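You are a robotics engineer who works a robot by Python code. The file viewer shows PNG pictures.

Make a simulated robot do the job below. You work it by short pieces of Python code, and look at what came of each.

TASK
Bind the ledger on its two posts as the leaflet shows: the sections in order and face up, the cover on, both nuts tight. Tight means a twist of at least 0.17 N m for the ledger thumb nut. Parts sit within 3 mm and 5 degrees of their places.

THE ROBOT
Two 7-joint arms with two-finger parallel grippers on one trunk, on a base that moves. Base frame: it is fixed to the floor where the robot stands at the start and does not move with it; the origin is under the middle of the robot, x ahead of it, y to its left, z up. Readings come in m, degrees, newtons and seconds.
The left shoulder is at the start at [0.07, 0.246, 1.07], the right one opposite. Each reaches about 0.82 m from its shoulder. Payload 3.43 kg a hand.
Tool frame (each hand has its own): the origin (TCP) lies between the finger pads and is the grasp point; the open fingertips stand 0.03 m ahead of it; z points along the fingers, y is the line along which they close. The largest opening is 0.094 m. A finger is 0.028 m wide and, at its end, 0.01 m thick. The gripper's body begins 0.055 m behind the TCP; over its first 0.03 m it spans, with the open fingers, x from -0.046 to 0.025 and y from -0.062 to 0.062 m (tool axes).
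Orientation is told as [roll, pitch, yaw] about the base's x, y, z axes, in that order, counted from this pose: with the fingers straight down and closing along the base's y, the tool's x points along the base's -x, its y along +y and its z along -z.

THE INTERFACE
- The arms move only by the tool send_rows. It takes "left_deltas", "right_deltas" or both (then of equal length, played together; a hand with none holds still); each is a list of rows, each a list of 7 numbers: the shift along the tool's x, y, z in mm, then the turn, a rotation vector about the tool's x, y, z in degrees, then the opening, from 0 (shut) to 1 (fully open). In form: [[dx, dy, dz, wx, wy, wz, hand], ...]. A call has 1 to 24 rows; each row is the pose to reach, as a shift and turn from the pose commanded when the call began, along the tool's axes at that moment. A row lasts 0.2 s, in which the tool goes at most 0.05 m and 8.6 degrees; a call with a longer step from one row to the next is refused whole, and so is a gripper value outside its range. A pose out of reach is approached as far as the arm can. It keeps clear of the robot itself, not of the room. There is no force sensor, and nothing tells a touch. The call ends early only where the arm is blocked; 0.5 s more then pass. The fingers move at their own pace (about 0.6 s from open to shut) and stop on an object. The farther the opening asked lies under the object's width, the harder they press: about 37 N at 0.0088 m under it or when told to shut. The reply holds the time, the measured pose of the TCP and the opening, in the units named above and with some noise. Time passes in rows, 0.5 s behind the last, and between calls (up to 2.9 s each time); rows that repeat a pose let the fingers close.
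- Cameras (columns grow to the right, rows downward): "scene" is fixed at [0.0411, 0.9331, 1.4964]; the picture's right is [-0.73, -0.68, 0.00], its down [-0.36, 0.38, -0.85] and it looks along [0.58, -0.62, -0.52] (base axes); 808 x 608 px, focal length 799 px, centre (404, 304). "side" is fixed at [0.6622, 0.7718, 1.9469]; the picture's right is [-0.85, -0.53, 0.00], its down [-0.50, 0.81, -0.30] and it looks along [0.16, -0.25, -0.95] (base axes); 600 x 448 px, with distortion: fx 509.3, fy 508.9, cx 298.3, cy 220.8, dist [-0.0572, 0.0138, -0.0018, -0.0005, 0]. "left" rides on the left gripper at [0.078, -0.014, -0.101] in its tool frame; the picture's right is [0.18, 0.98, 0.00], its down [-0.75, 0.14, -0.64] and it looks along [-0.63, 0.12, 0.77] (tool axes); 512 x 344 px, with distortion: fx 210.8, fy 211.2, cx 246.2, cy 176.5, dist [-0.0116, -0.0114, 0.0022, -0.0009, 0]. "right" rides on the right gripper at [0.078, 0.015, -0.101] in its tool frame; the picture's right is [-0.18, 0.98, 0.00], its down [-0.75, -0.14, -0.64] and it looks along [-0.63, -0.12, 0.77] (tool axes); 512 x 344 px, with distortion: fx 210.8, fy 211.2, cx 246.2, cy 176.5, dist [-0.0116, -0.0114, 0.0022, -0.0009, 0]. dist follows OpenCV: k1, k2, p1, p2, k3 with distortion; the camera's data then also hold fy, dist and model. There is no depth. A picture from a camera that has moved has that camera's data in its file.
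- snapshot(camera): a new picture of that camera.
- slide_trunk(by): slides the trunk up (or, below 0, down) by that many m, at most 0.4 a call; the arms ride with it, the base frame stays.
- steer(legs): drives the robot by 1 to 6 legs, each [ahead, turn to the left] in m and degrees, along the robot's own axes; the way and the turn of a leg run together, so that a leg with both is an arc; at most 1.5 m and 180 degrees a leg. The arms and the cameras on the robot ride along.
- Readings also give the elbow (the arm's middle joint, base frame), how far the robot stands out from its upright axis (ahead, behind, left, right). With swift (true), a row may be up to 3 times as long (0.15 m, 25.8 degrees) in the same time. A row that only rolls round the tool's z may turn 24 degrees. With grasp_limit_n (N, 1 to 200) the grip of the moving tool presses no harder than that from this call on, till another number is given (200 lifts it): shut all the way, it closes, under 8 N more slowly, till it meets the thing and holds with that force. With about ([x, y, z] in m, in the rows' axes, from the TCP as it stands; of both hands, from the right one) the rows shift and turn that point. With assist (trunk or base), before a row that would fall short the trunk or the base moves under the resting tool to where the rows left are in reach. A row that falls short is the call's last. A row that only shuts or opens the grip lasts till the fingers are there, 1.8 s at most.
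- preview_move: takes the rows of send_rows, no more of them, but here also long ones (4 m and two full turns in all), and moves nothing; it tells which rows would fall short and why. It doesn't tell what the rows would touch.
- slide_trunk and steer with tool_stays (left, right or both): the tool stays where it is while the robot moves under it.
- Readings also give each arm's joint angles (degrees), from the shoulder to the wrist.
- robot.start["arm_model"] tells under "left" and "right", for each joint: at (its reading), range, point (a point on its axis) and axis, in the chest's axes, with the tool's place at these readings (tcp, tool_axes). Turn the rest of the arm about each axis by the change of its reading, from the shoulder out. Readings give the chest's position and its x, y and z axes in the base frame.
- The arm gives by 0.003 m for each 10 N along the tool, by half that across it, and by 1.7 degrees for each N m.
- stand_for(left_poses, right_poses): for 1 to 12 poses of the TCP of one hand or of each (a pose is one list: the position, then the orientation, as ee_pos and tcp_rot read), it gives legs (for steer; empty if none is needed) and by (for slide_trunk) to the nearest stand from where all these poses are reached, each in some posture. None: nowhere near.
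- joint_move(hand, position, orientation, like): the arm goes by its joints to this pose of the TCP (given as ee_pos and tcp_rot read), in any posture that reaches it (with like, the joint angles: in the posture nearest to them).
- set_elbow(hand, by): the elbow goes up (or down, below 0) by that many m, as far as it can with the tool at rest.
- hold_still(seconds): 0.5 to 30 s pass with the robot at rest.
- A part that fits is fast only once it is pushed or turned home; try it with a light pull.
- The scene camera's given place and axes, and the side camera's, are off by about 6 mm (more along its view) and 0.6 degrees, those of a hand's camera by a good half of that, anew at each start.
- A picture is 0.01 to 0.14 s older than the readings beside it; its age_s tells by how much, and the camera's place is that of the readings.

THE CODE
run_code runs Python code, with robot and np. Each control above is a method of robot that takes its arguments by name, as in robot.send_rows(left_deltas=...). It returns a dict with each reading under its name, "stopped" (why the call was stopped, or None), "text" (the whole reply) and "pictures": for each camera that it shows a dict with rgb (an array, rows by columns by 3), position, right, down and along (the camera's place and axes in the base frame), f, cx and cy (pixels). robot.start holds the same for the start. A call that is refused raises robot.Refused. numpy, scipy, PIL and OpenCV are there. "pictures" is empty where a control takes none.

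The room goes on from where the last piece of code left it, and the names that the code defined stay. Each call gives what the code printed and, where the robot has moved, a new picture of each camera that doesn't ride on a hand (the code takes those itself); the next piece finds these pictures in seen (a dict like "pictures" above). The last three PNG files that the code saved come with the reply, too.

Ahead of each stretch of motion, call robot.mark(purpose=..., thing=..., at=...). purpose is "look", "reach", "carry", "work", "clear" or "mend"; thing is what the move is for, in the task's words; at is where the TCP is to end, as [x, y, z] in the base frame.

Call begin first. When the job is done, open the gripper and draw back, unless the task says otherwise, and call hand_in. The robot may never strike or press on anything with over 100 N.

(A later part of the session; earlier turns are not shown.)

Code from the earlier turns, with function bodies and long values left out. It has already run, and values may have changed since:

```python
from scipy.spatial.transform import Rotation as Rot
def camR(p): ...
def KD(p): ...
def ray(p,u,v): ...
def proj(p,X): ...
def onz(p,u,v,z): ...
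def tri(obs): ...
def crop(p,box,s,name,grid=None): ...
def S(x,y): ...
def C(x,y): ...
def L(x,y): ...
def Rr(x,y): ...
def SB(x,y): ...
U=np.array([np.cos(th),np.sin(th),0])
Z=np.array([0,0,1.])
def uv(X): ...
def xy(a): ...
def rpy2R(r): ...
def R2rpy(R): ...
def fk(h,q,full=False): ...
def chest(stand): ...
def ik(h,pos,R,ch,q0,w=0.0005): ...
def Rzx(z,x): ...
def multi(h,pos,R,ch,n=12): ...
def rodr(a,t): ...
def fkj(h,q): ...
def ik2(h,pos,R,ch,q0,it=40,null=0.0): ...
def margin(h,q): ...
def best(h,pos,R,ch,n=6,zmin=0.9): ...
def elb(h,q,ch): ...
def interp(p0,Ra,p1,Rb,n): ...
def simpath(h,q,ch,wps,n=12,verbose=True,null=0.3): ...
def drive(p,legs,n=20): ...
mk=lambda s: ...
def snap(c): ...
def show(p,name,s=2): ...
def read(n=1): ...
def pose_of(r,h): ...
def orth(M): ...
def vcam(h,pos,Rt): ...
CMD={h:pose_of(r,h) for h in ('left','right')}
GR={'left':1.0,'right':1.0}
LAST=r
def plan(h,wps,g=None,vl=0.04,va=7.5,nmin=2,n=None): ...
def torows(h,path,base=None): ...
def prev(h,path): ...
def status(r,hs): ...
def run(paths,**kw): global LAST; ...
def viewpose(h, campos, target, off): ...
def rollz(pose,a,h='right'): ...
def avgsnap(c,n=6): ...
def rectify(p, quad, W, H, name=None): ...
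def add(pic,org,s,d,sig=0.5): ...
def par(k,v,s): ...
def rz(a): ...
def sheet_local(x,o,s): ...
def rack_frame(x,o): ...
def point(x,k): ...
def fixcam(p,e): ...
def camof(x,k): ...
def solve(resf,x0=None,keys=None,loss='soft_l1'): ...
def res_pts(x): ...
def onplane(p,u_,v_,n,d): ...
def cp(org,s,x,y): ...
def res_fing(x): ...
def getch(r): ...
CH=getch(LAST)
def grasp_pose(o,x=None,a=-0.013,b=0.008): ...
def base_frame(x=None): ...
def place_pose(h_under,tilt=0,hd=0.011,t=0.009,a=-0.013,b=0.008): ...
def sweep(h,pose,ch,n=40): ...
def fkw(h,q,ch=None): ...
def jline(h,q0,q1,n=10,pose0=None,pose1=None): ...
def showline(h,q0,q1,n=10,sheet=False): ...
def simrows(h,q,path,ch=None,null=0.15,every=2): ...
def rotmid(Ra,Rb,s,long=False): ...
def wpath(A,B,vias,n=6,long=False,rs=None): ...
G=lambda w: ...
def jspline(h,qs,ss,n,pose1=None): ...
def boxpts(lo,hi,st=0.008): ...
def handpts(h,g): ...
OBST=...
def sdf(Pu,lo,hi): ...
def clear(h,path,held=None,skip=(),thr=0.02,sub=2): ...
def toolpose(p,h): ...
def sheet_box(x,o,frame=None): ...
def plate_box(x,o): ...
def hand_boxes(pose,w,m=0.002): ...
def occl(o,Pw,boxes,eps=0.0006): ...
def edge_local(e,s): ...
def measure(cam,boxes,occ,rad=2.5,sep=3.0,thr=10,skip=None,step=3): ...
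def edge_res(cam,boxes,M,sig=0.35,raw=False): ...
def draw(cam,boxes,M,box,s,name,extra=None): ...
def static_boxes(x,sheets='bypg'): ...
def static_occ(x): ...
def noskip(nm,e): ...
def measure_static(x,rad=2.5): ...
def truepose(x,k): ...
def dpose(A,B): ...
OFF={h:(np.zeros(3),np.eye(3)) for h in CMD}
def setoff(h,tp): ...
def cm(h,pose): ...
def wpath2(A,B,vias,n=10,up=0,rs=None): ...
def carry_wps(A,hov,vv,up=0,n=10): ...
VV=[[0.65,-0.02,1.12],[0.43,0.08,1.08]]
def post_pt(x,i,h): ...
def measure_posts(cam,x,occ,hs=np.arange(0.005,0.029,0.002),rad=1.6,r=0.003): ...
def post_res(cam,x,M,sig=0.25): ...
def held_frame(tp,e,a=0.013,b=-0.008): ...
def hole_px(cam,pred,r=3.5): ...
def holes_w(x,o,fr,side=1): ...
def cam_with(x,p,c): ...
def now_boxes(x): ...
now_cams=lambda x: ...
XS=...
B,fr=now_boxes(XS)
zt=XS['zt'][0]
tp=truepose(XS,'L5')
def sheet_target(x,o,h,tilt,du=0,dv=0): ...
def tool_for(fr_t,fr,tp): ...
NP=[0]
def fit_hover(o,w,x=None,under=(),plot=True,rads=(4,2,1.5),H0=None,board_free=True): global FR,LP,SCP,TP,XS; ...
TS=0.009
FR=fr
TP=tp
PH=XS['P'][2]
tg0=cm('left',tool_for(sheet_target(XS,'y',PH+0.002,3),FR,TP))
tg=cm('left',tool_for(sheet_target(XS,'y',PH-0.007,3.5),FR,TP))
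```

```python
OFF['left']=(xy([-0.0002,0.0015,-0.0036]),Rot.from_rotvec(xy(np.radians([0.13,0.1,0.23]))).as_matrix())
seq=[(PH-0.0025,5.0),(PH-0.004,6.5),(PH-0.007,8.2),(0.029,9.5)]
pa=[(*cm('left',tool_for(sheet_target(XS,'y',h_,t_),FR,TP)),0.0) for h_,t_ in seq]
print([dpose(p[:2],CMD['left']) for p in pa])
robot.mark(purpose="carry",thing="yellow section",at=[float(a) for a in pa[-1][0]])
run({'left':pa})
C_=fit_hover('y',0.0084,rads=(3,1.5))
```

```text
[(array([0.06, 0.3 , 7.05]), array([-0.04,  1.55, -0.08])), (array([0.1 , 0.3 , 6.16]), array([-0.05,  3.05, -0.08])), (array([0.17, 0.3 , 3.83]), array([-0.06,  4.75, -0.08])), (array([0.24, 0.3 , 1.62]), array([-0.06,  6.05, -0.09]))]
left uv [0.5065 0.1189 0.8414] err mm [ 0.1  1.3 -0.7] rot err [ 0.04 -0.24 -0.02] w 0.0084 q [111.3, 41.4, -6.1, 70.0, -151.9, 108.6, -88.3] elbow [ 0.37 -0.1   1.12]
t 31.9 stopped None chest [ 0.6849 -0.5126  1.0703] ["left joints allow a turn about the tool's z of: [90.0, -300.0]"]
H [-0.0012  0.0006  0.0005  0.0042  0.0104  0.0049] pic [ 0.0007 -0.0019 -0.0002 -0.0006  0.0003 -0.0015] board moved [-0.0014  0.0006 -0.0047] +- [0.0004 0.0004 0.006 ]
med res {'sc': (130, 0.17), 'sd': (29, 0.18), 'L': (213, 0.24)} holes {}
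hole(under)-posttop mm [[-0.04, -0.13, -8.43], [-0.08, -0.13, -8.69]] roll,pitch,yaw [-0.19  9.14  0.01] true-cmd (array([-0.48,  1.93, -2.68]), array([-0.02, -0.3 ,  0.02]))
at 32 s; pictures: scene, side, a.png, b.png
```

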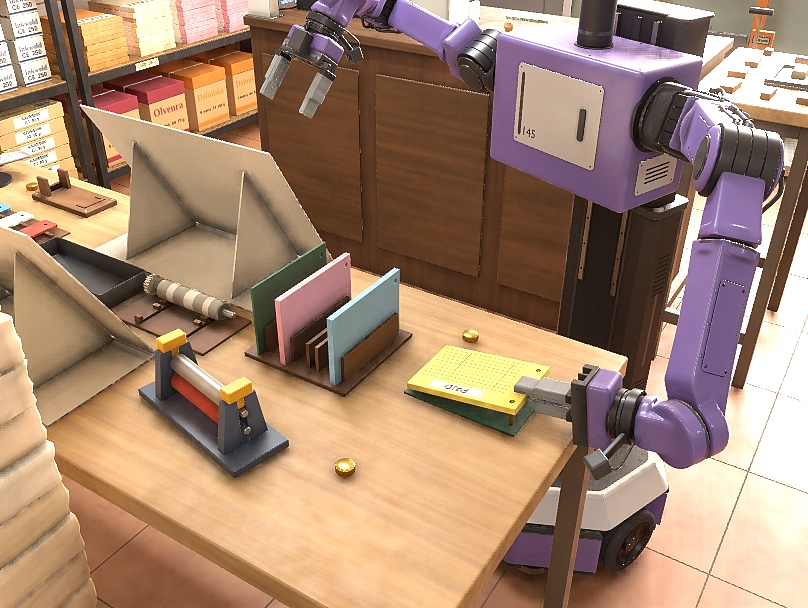

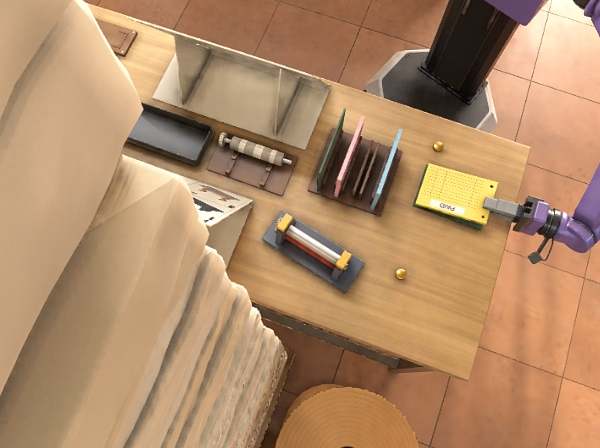

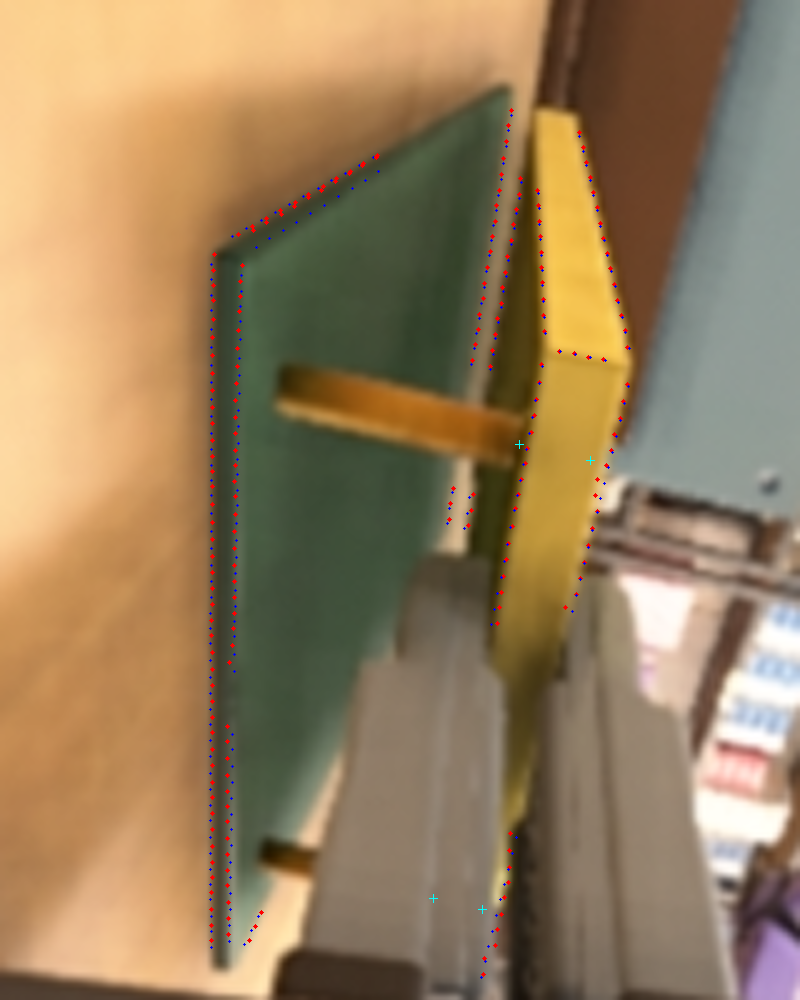

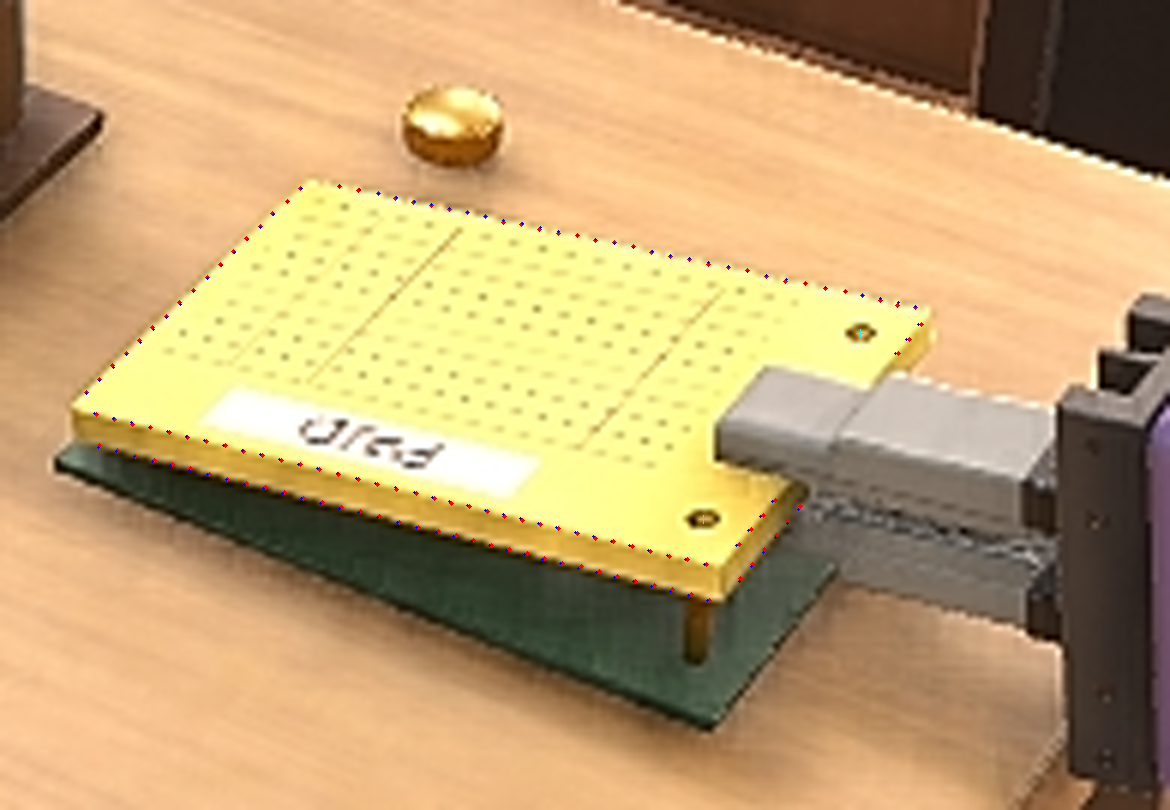

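```python
p,R=CMD['left']
robot.mark(purpose="clear",thing="yellow section",at=[float(a) for a in p-U*0.03])
pa=[(p,R,g) for g in (0.13,0.20,0.28,0.36,0.42,0.42)]+[(p-U*0.004,R,0.42),(p-U*0.008,R,0.42)]
run({'left':pa})
L6=avgsnap('left',3);SC6=avgsnap('scene',3)
bc=np.array([point(XS,'B:'+s) for s in ('00','01','10','11')]+[point(XS,'P:0t'),point(XS,'P:1t')])
draw(cam_with(XS,L6,'left'),{},[],(140,20,300,220),5,'a.png',bc);draw(cam_with(XS,SC6,'scene'),{},[],(395,315,590,450),6,'b.png',bc);
```

```text
left uv [0.4998 0.1184 0.8417] err mm [ 1.4  0.8 -0.4] rot err [ 0.04 -0.14 -0.02] w 0.0394 q [111.4, 42.0, -6.4, 69.4, -152.9, 109.4, -88.4] elbow [ 0.36 -0.1   1.12]
t 34.8 stopped None chest [ 0.685  -0.5128  1.0703] ["left joints allow a turn about the tool's z of: [90.0, -300.0]"]
at 35 s; pictures: scene, side, a.png, b.png
```

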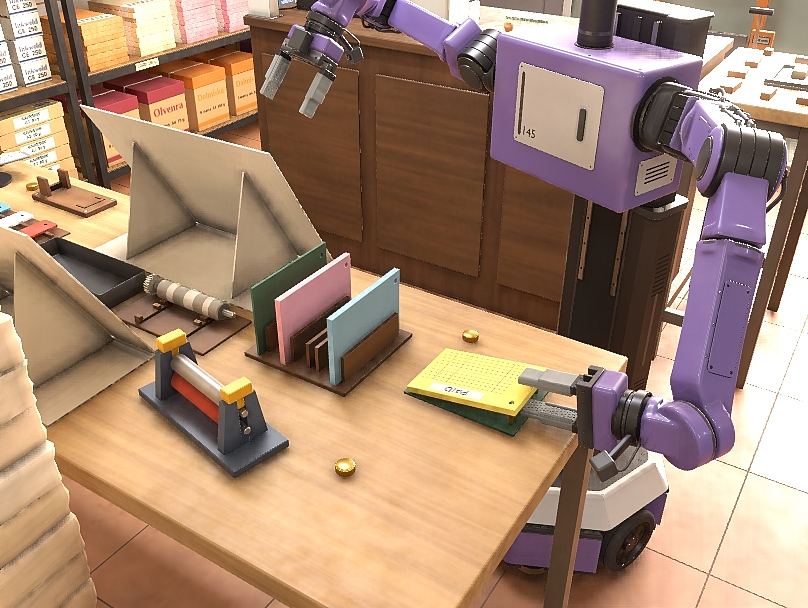

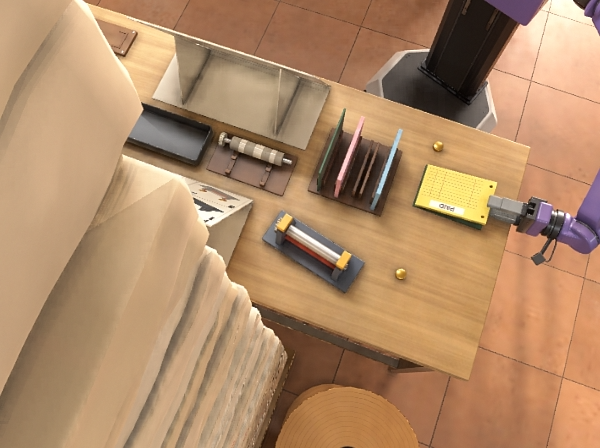

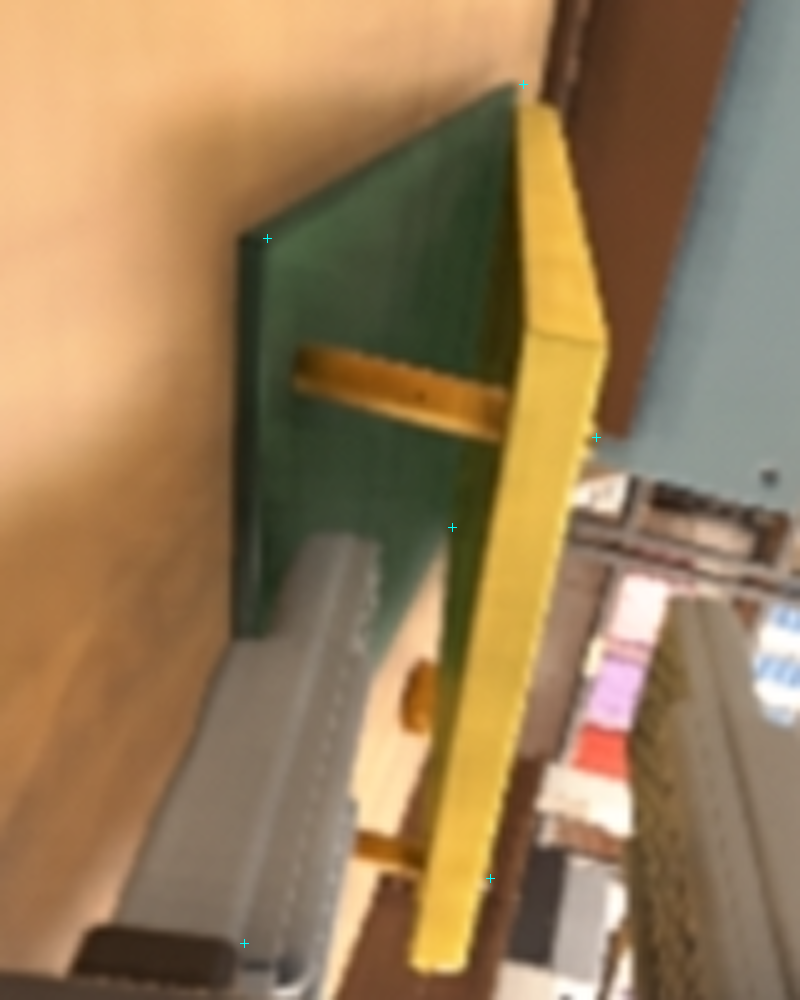

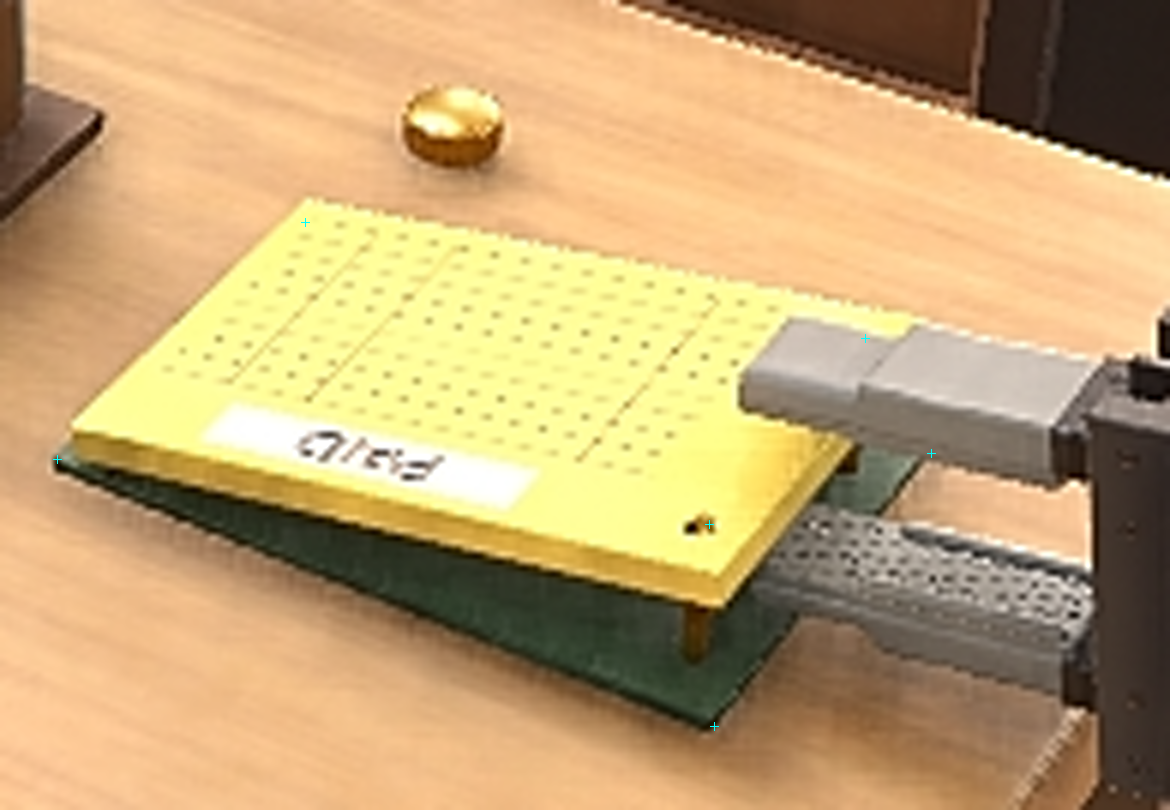

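```python
p,R=CMD['left'];y_=R[:,1]
robot.mark(purpose="work",thing="yellow section",at=[float(a) for a in p-Z*0.013])
pa=[]
for s in (0.25,0.5,0.7,0.85,1.0):
    w=0.0394-0.026*s;pa.append((p-Z*0.013*s,R,w/0.094))
run({'left':pa})
L6=avgsnap('left',3);SC6=avgsnap('scene',3)
draw(cam_with(XS,L6,'left'),{},[],(140,20,300,220),5,'a.png',bc);draw(cam_with(XS,SC6,'scene'),{},[],(395,315,590,450),6,'b.png',bc);
```

```text
left uv [0.5    0.1175 0.8302] err mm [ 1.6 -0.   1.1] rot err [ 0.04 -0.14 -0.02] w 0.0139 q [108.7, 42.1, -5.2, 68.1, -152.6, 109.6, -89.4] elbow [ 0.36 -0.1   1.11]
t 36.4 stopped None chest [ 0.6849 -0.5126  1.0703] ["left joints allow a turn about the tool's z of: [90.0, -300.0]"]
at 36 s; pictures: scene, side, a.png, b.png
```

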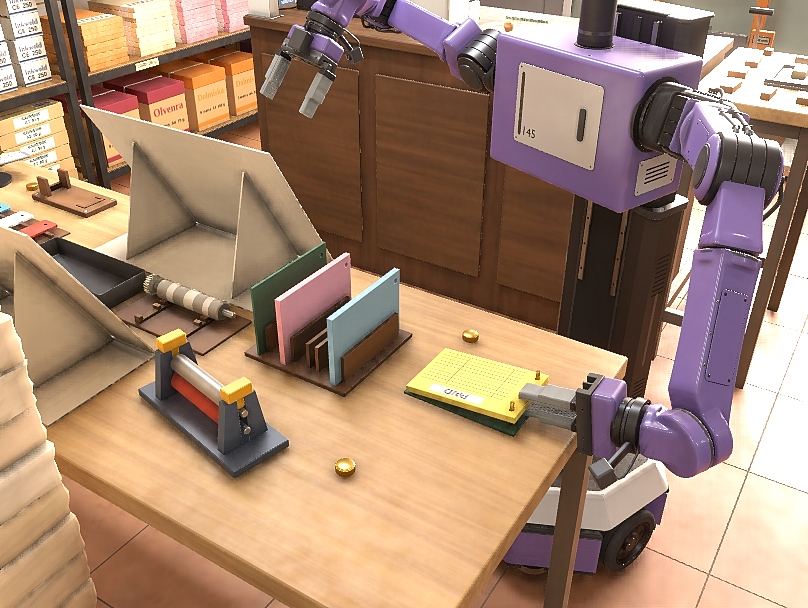

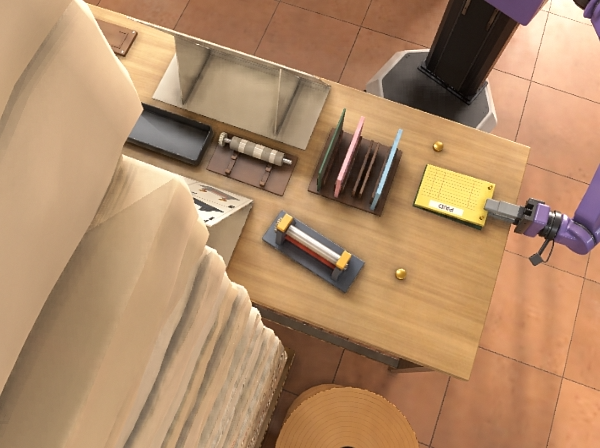

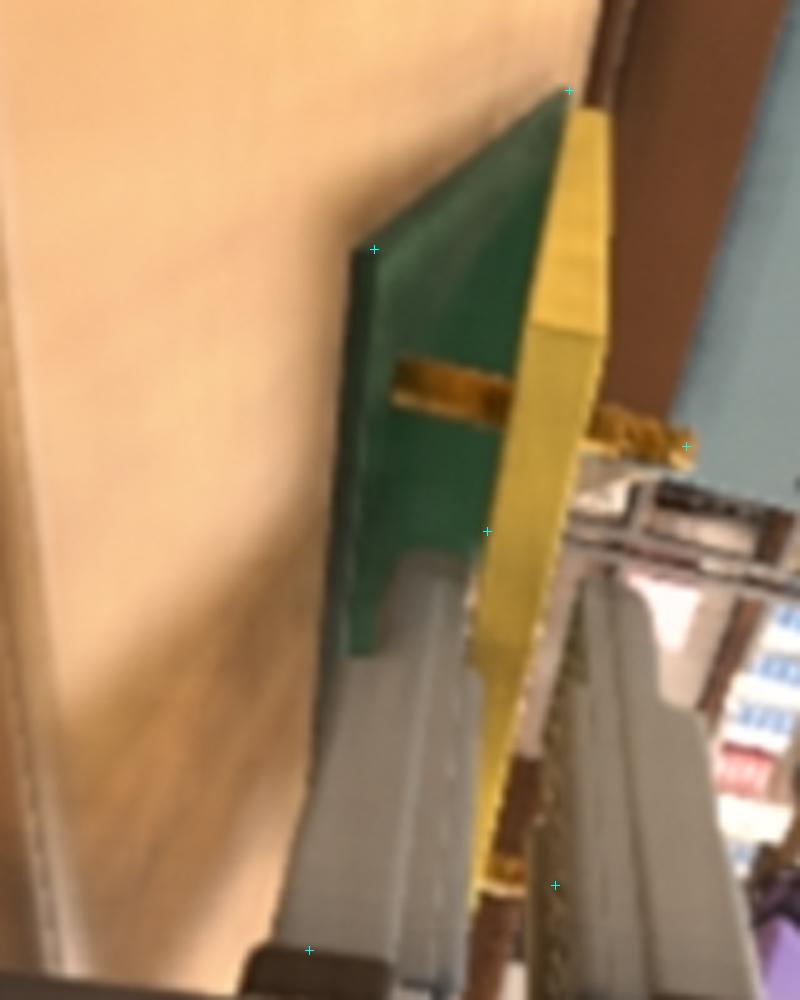

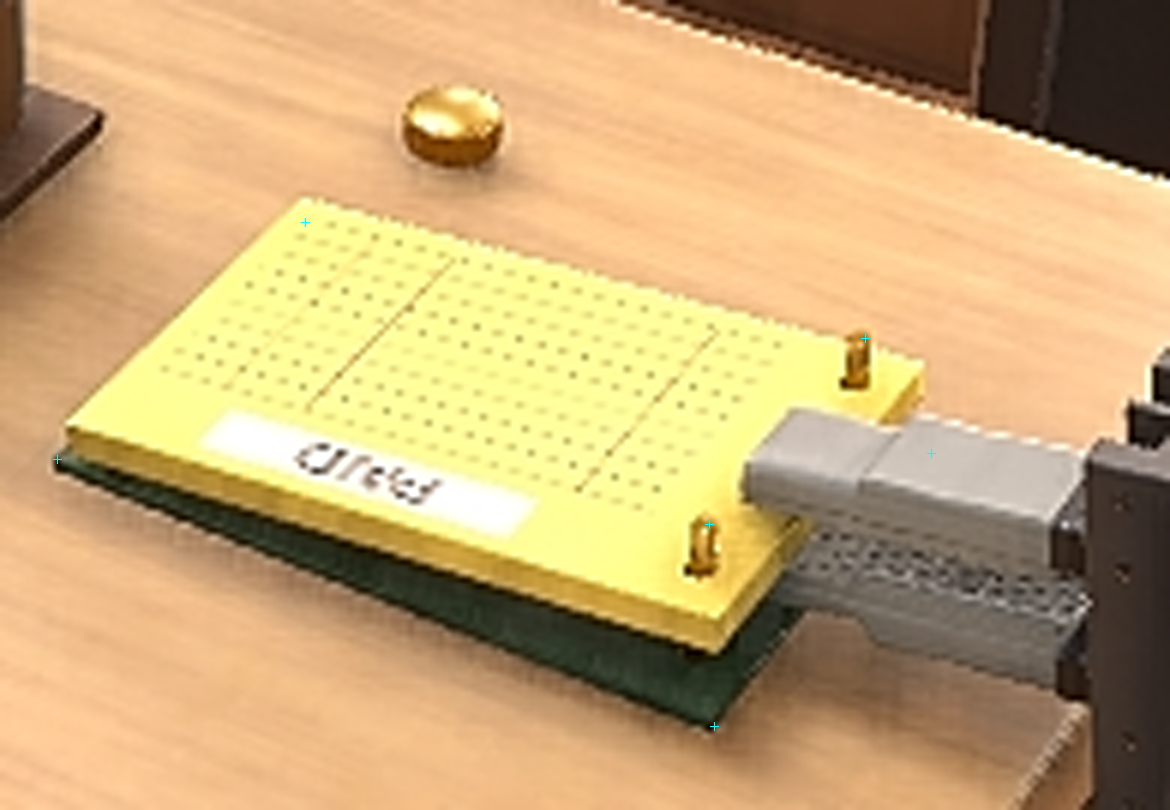

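```python
p,R=CMD['left'];g=GR['left']
robot.mark(purpose="clear",thing="yellow section",at=[float(a) for a in p-U*0.025+Z*0.008])
pa=[(p-U*0.005,R,g),(p-U*0.011,R,g),(p-U*0.018+Z*0.002,R,g),(p-U*0.025+Z*0.008,R,g)]
run({'left':pa})
L6=avgsnap('left',3);SC6=avgsnap('scene',4);SD6=avgsnap('side',4)
draw(cam_with(XS,L6,'left'),{},[],(140,20,300,220),5,'a.png',bc);draw(cam_with(XS,SC6,'scene'),{},[],(395,315,590,450),6,'b.png',bc);
```

```text
left uv [0.4738 0.1174 0.8376] err mm [ 0.4 -0.2  0.5] rot err [ 0.04 -0.14  0.18] w 0.0139 q [109.4, 43.5, -7.6, 66.3, -155.4, 114.0, -90.8] elbow [ 0.36 -0.1   1.11]
t 37.7 stopped None chest [ 0.6851 -0.5128  1.0703] ["left joints allow a turn about the tool's z of: [90.0, -300.0]"]
at 38 s; pictures: scene, side, a.png, b.png
```

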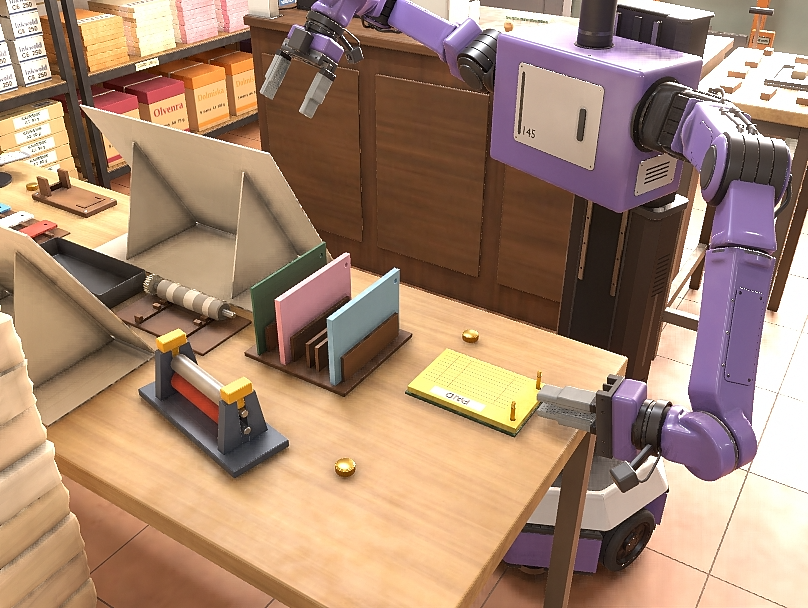

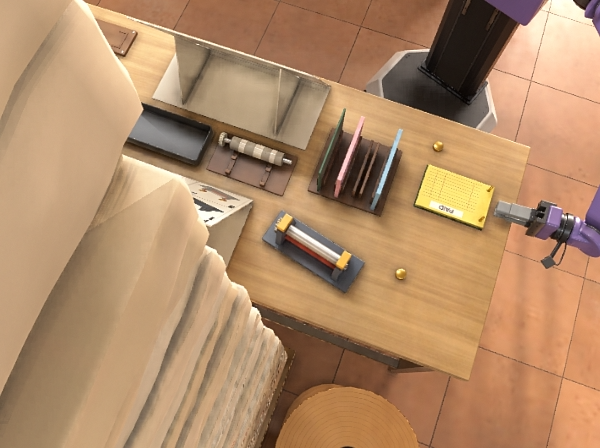

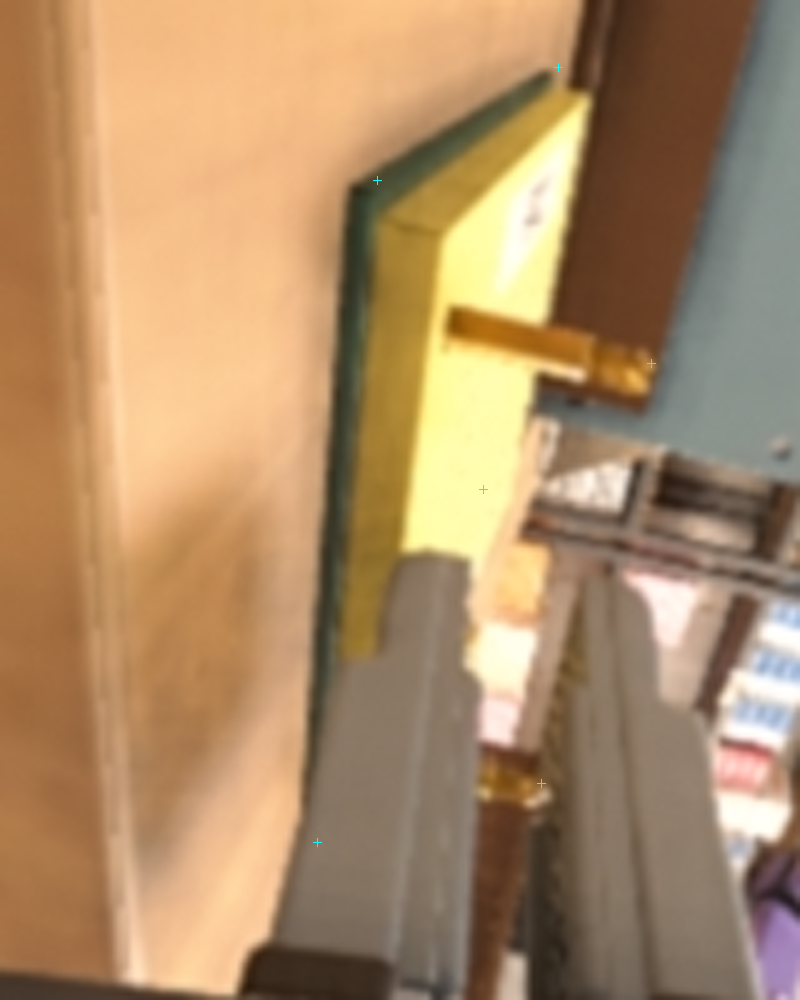

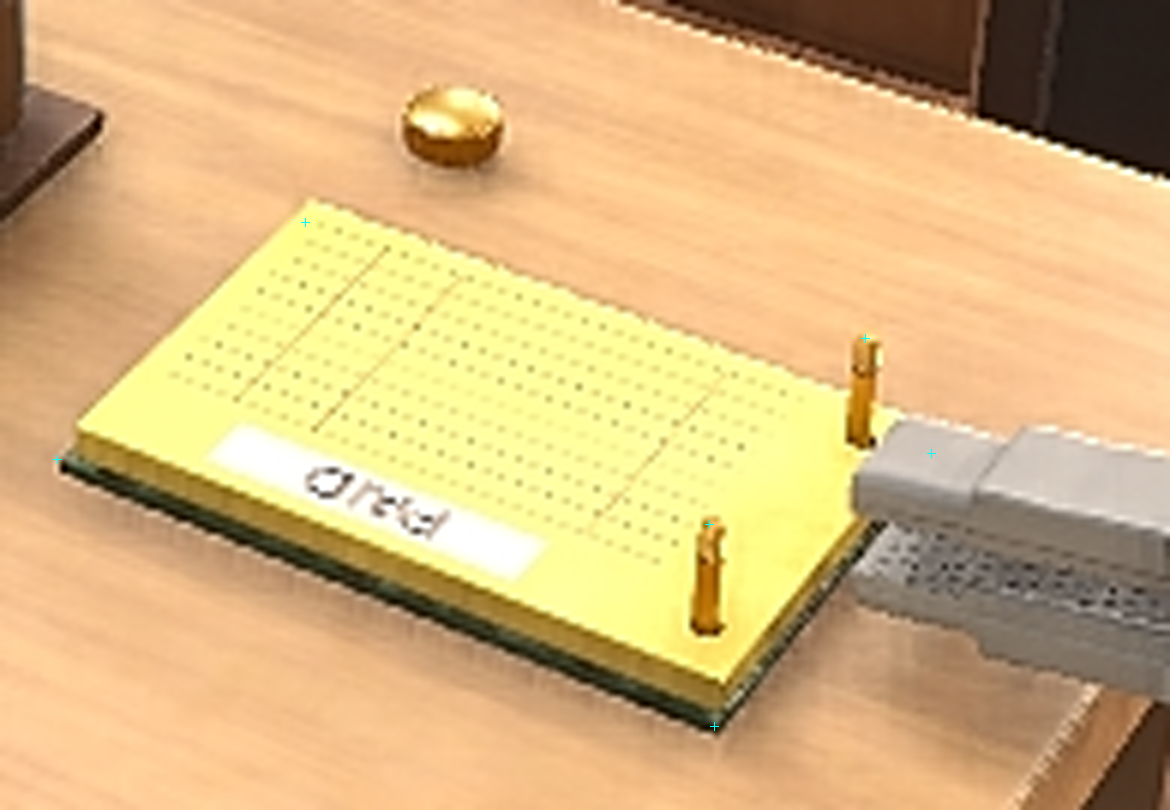

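```python
STK=[]
par('ts',0.009,0.0004);XS['ts']=np.array([0.009])
def stack_frames(x,stk):
    out=[];h=0
    p,R=base_frame(x)
    for o in stk:
        L_,W_,t_,hd=x['dimG' if o=='g' else 'dimS'];du,dv,dy=x['s_'+o];Rs=R@rz(dy);tt=x['ts'][0] if o!='g' else t_
        out.append((p+R@[du,dv,0]+Z*(h+tt/2)-Rs[:,0]*hd,Rs));h+=tt
    return out
def stack_boxes(x,stk):
    B={'B':plate_box(x,'B')}
    for o,f in zip(stk,stack_frames(x,stk)): B['U'+o]=sheet_box(x,o,f)
    return B
def dedupe(B,stk):
    return B
def fit_stack(new=None,w=0.0139,rads=(4,2,1.5),hand='left',box=(140,20,300,220)):
    global XS,LP,SCP,SDP,TP
    x=dict(XS)
    if new: STK.append(new);par('s_'+new,np.zeros(3),[.001,.001,.015]);x['s_'+new]=np.zeros(3)
    LP=avgsnap(hand,4);SCP=avgsnap('scene',4);SDP=avgsnap('side',3)
    par('pic_h',np.zeros(6),[.001]*3+[.0015]*3);x['pic_h']=np.zeros(6)
    par('dB',np.zeros(3),[.004,.004,.03]);x['dB']=np.zeros(3);B0=x['B'].copy()
    def st(x):
        x=dict(x);b=B0.copy();b[:3]+=x['dB'];x['B']=b
        return x,stack_boxes(x,STK),{'sc':cam_with(x,SCP,'scene'),'sd':cam_with(x,SDP,'side'),'L':fixcam(LP,x['cam_'+hand]+x['pic_h'])}
    for it,rad in enumerate(rads):
        xx,B,C_=st(x);tp=toolpose(fixcam(LP,x['pic_h']),hand);hb=hand_boxes(tp,w,0.002);so=static_occ(xx)
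        MN={k:measure(c,B,so+hb,rad=rad if k=='L' else min(rad,2),sep=3.0 if k=='L' else 2.2) for k,c in C_.items()}
        hs=np.arange(0.004+min(3,len(STK))*0.009+0.004*('g' in STK),0.037,0.0015)
        MP={k:measure_posts(C_[k],xx,hb+list(B.values()),hs,rad=max(1.6,rad*(k=='L'))) if len(hs)>2 else [] for k in ('sc','L')}
        def res(x):
            xx,B,C_=st(x);s=0.35 if it else 1.5
            return np.concatenate([edge_res(C_[k],B,MN[k],s) for k in MN]+[post_res(C_[k],xx,MP[k],0.3 if it else 1) for k in MP])
        x,SD=solve(res,x,keys=['pic_h','dB','ts']+['s_'+o for o in STK],loss='linear')
    xx,B,C_=st(x);XS=xx;TP=toolpose(fixcam(LP,x['pic_h']),hand)
    print('board',xx['B'][:3],'moved',x['dB'],'+-',SD['dB'],'ts',x['ts'],'pic',x['pic_h'],{o:x['s_'+o] for o in STK})
    print('med res',{k:(len(d:=edge_res(C_[k],B,MN[k],raw=True)),round(float(np.median(np.abs(d))),2) if len(d) else 0) for k in MN},{k:[(m[0],len(m[1])) for m in MP[k]] for k in MP},'true-cmd',dpose(TP,CMD[hand]))
    ex=np.array([point(xx,'B:'+s) for s in ('00','01','10','11')]+[point(xx,'P:0t'),point(xx,'P:1t')])
    draw(C_['L'],B,MN['L'],box,5,'a.png',ex);draw(C_['sc'],B,MN['sc'],(395,335,570,450),7,'b.png',ex)
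    return C_
XS['B'][:3]=[0.5142,0.1117,0.009]
C_=fit_stack('y')
```

```text
board [0.514  0.1115 0.0074] moved [-0.0002 -0.0002 -0.0016] +- [0.0003 0.0004 0.0049] ts [0.0091] pic [ 0.0006 -0.0009  0.0002 -0.0008  0.0014  0.0011] {'y': array([-0.0008, -0.0006,  0.0014])}
med res {'sc': (90, 0.18), 'sd': (30, 0.11), 'L': (89, 0.17)} {'sc': [(0, 15), (1, 16)], 'L': []} true-cmd (array([ 0.34, -0.42, -2.22]), array([-0.03, -0.15,  0.04]))
at 38 s; pictures: a.png, b.png
```

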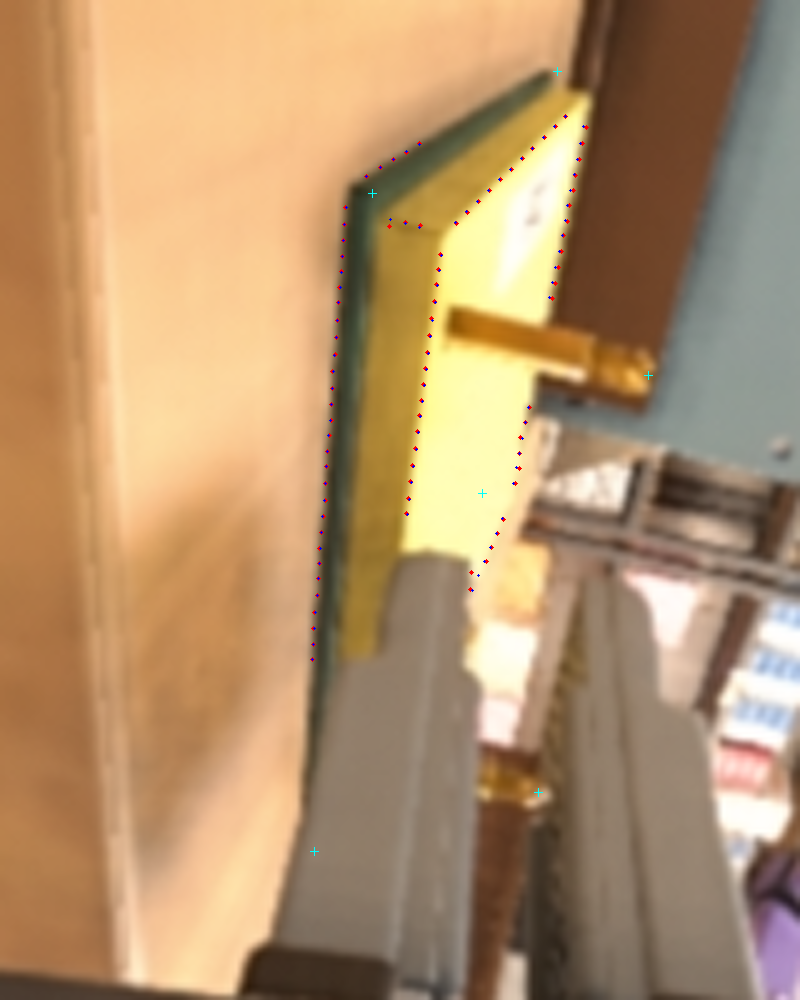

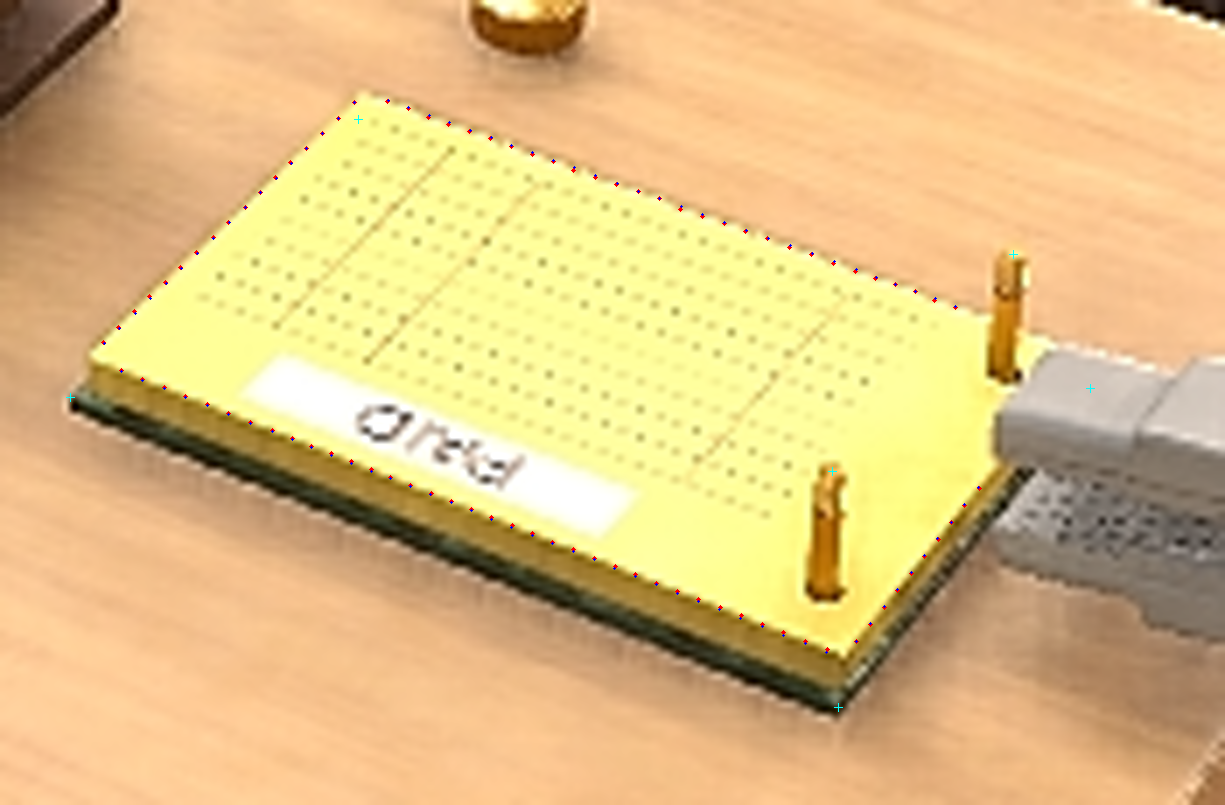

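```python
OBST.pop('y',None)
def upd_stack():
    u=XS['B'][0];v=XS['B'][1];hh=0.003+0.009*len(STK)
    OBST['board']=([u,v-0.058,zt],[u+0.17,v+0.058,zt+hh])
    for i in (0,1):
        q=uv(point(XS,'P:%db'%i));OBST['post%d'%i]=([q[0]-.003,q[1]-.003,zt],[q[0]+.003,q[1]+.003,zt+0.042])
upd_stack()
OFF['left']=(xy([0.0015,0.002,-0.001]),Rot.from_rotvec(xy(np.radians([0.05,-0.18,0.1]))).as_matrix())
AG=-0.0165
def back_wps(o,up=6):
    pre=cm('left',grasp_pose(o,a=-0.048));uo=uv(pre[0])[0]
    return wpath2(CMD['left'],pre,[[0.39,0.09,1.01],[0.60,-0.02,1.07],[uo-0.07,-0.165,0.99]],14,up,rs=lambda t:np.clip((t-0.03)/0.82,0,1))
w=back_wps('p');pa=plan('left',w,g=0.27,vl=0.046,va=8.0);clear('left',pa,thr=0.03);t=prev('left',pa[:24])
simrows('left',LAST['left_joint angles'],pa,every=2,null=0.05)
gp=cm('left',grasp_pose('p',a=AG));lift=(gp[0]+Z*0.13,gp[1]);hov=cm('left',place_pose(0.052,3,a=AG))
t=prev('left',G(w[1::2]+[gp,lift]+carry_wps(lift,hov,VV,3,n=8)))
```

```text
rows 19 close: [((0.0134, 16), ('fing', 'p')), ((0.0149, 1), ('fing', 'post1')), ((0.016, 0), ('fing', 'board')), ((0.024, 18), ('body', 'table')), ((0.0264, 0), ('fing', 'table')), ((0.0274, 16), ('fing', 'b')), ((0.0282, 18), ('fing', 'g'))]
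left hand would fall short: row 13, 14, 15, 16, 17, 18, 19 (row 13: the arm would meet the robot's body; short by 0.028 m and 8.0 degrees; another posture of the arm reaches the last pose; with assist the robot looks for a place from which the rows are in reach)
1 tcp [0.51 0.13 0.89] z [ 0.98  0.09 -0.2 ] [ 126.   38.  -15.   80. -144.  101.  -88.] step 10 m 20 e 0.000 wr [0.32 0.11 0.93] el [ 0.37 -0.11  1.18]
3 tcp [0.55 0.15 0.95] z [ 0.92  0.29 -0.27] [ 139.   28.  -19.   94. -125.   82.  -89.] step 10 m 31 e 0.000 wr [0.38 0.09 1.  ] el [ 0.4  -0.14  1.24]
5 tcp [0.6  0.16 0.99] z [ 0.82  0.49 -0.31] [ 148.   20.  -16.  104. -102.   63.  -97.] step 12 m 22 e 0.000 wr [0.45 0.07 1.05] el [ 0.44 -0.17  1.28]
7 tcp [0.65 0.15 1.01] z [ 0.68  0.66 -0.31] [ 153.   10.  -10.  114.  -71.   50. -116.] step 17 m 17 e 0.000 wr [0.52 0.03 1.07] el [ 0.48 -0.2   1.31]
9 tcp [0.7  0.13 1.02] z [ 0.52  0.81 -0.28] [ 156.  -10.   -4.  120.  -36.   49. -136.] step 17 m 13 e 0.000 wr [ 0.6  -0.02  1.07] el [ 0.57 -0.24  1.32]
11 tcp [0.74 0.1  1.02] z [ 0.34  0.92 -0.21] [ 161.  -23.    8.  124.    3.   48. -162.] step 21 m 0 e 0.000 wr [ 0.68 -0.08  1.06] el [ 0.63 -0.3   1.31]
13 tcp [0.78 0.05 1.01] z [ 0.15  0.98 -0.12] [ 165.  -23.   20.  122.   38.   53. -172.] step 17 m 0 e 0.109 wr [ 0.73 -0.12  1.07] el [ 0.62 -0.32  1.32]
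15 tcp [0.81 0.02 0.97] z [-0.01  1.   -0.  ] [ 154.  -23.   26.  112.   57.   78. -172.] step 18 m 0 e 0.245 wr [ 0.79 -0.12  1.03] el [ 0.64 -0.27  1.29]
17 tcp [0.86 0.   0.89] z [-0.01  1.   -0.  ] [ 124.  -23.   13.   98.   48.  105. -172.] step 16 m 0 e 0.318 wr [ 0.78 -0.07  0.9 ] el [ 0.67 -0.18  1.19]
18 tcp [0.86 0.   0.87] z [-0.01  1.   -0.  ] [ 116.  -23.    8.   95.   45.  112. -172.] step 8 m 0 e 0.344 wr [ 0.76 -0.06  0.85] el [ 0.67 -0.17  1.16]
left hand would fall short: row 5, 6, 7, 8, 9, 10, 11 (row 5: the arm would meet the robot's body; short by 0.055 m and 16.0 degrees; another posture of the arm reaches the last pose; with assist the robot looks for a place from which the rows are in reach)
at 38 s; pictures: scene, side
```

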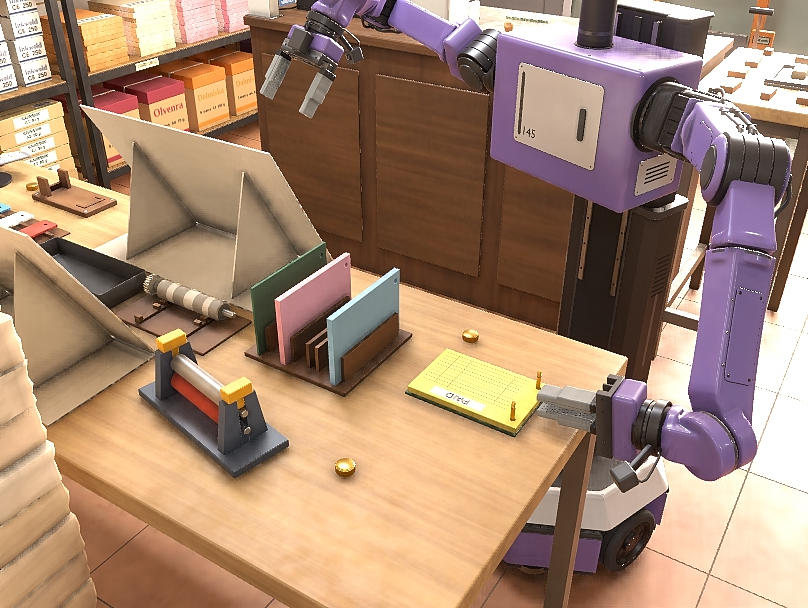

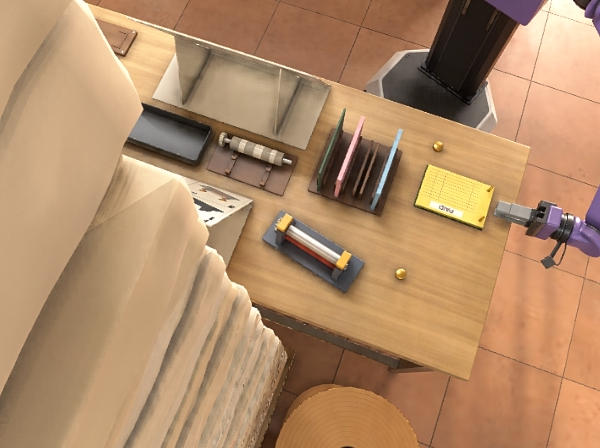

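```python
def back_wps(o,up,zs,t1=0.85,n=14):
    pre=cm('left',grasp_pose(o,a=-0.048));uo=uv(pre[0])[0]
    return wpath2(CMD['left'],pre,[[0.39,0.09,zs[0]],[0.60,-0.01,zs[1]],[uo-0.07,-0.16,zs[2]]],n,up,rs=lambda t:np.clip((t-0.03)/(t1-0.03),0,1))
def simsum(h,q,path,null=0.05):
    q=np.array(q,float);mx=0;em=0;mm=99
    for p,R,*_ in path:
        q2,e=ik2(h,p,R,CH,q,it=15,null=null);mx=max(mx,np.abs(q2-q).max());q=q2;em=max(em,e);mm=min(mm,margin(h,q))
    print('   sim end',q.round(),'step',round(mx),'err %.3f'%em,'margin',round(mm));return q
for up,zs in [(-12,(1.03,1.12,1.0)),(-20,(1.02,1.10,1.0)),(-20,(1.06,1.15,1.01)),(-28,(1.03,1.11,1.0))]:
    w=back_wps('p',up,zs);pa=plan('left',w,g=0.27,vl=0.046,va=8.0);print(up,zs);clear('left',pa,thr=0.02);t=prev('left',pa[:24]);simsum('left',LAST['left_joint angles'],pa)
```

```text
-12 (1.03, 1.12, 1.0)
rows 19 close: [((0.0111, 16), ('fing', 'p')), ((0.0115, 1), ('fing', 'post1')), ((0.0161, 0), ('fing', 'board'))]
left hand would fall short: row 12, 13, 14, 15, 16, 17, 18, 19 (row 12: the arm would meet the robot's body; short by 0.027 m and 8.0 degrees; another posture of the arm reaches the last pose; with assist the robot looks for a place from which the rows are in reach)
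   sim end [ 116.  -23.    8.   95.   45.  112. -172.] step 39 err 0.344 margin 0
-20 (1.02, 1.1, 1.0)
rows 21 close: [((0.0096, 1), ('fing', 'post1')), ((0.0114, 18), ('fing', 'p')), ((0.0142, 0), ('fing', 'board'))]
left hand would fall short: row 13, 14, 15, 16, 17, 18, 19, 20, 21 (row 13: the arm would meet the robot's body; short by 0.023 m and 7.0 degrees; another posture of the arm reaches the last pose; with assist the robot looks for a place from which the rows are in reach)
   sim end [ 116.  -23.    8.   95.   45.  112. -172.] step 37 err 0.344 margin 0
-20 (1.06, 1.15, 1.01)
rows 21 close: [((0.0114, 18), ('fing', 'p')), ((0.0142, 1), ('fing', 'post1')), ((0.0165, 0), ('fing', 'board'))]
every row is in reach
   sim end [ 116.  -23.    8.   95.   45.  112. -172.] step 43 err 0.344 margin 0
-28 (1.03, 1.11, 1.0)
rows 23 close: [((0.0069, 2), ('fing', 'post1')), ((0.0115, 20), ('fing', 'p')), ((0.0138, 0), ('fing', 'board'))]
every row is in reach
   sim end [ 116.  -23.    8.   95.   45.  112. -172.] step 40 err 0.344 margin 0
at 38 s; pictures: scene, side
```

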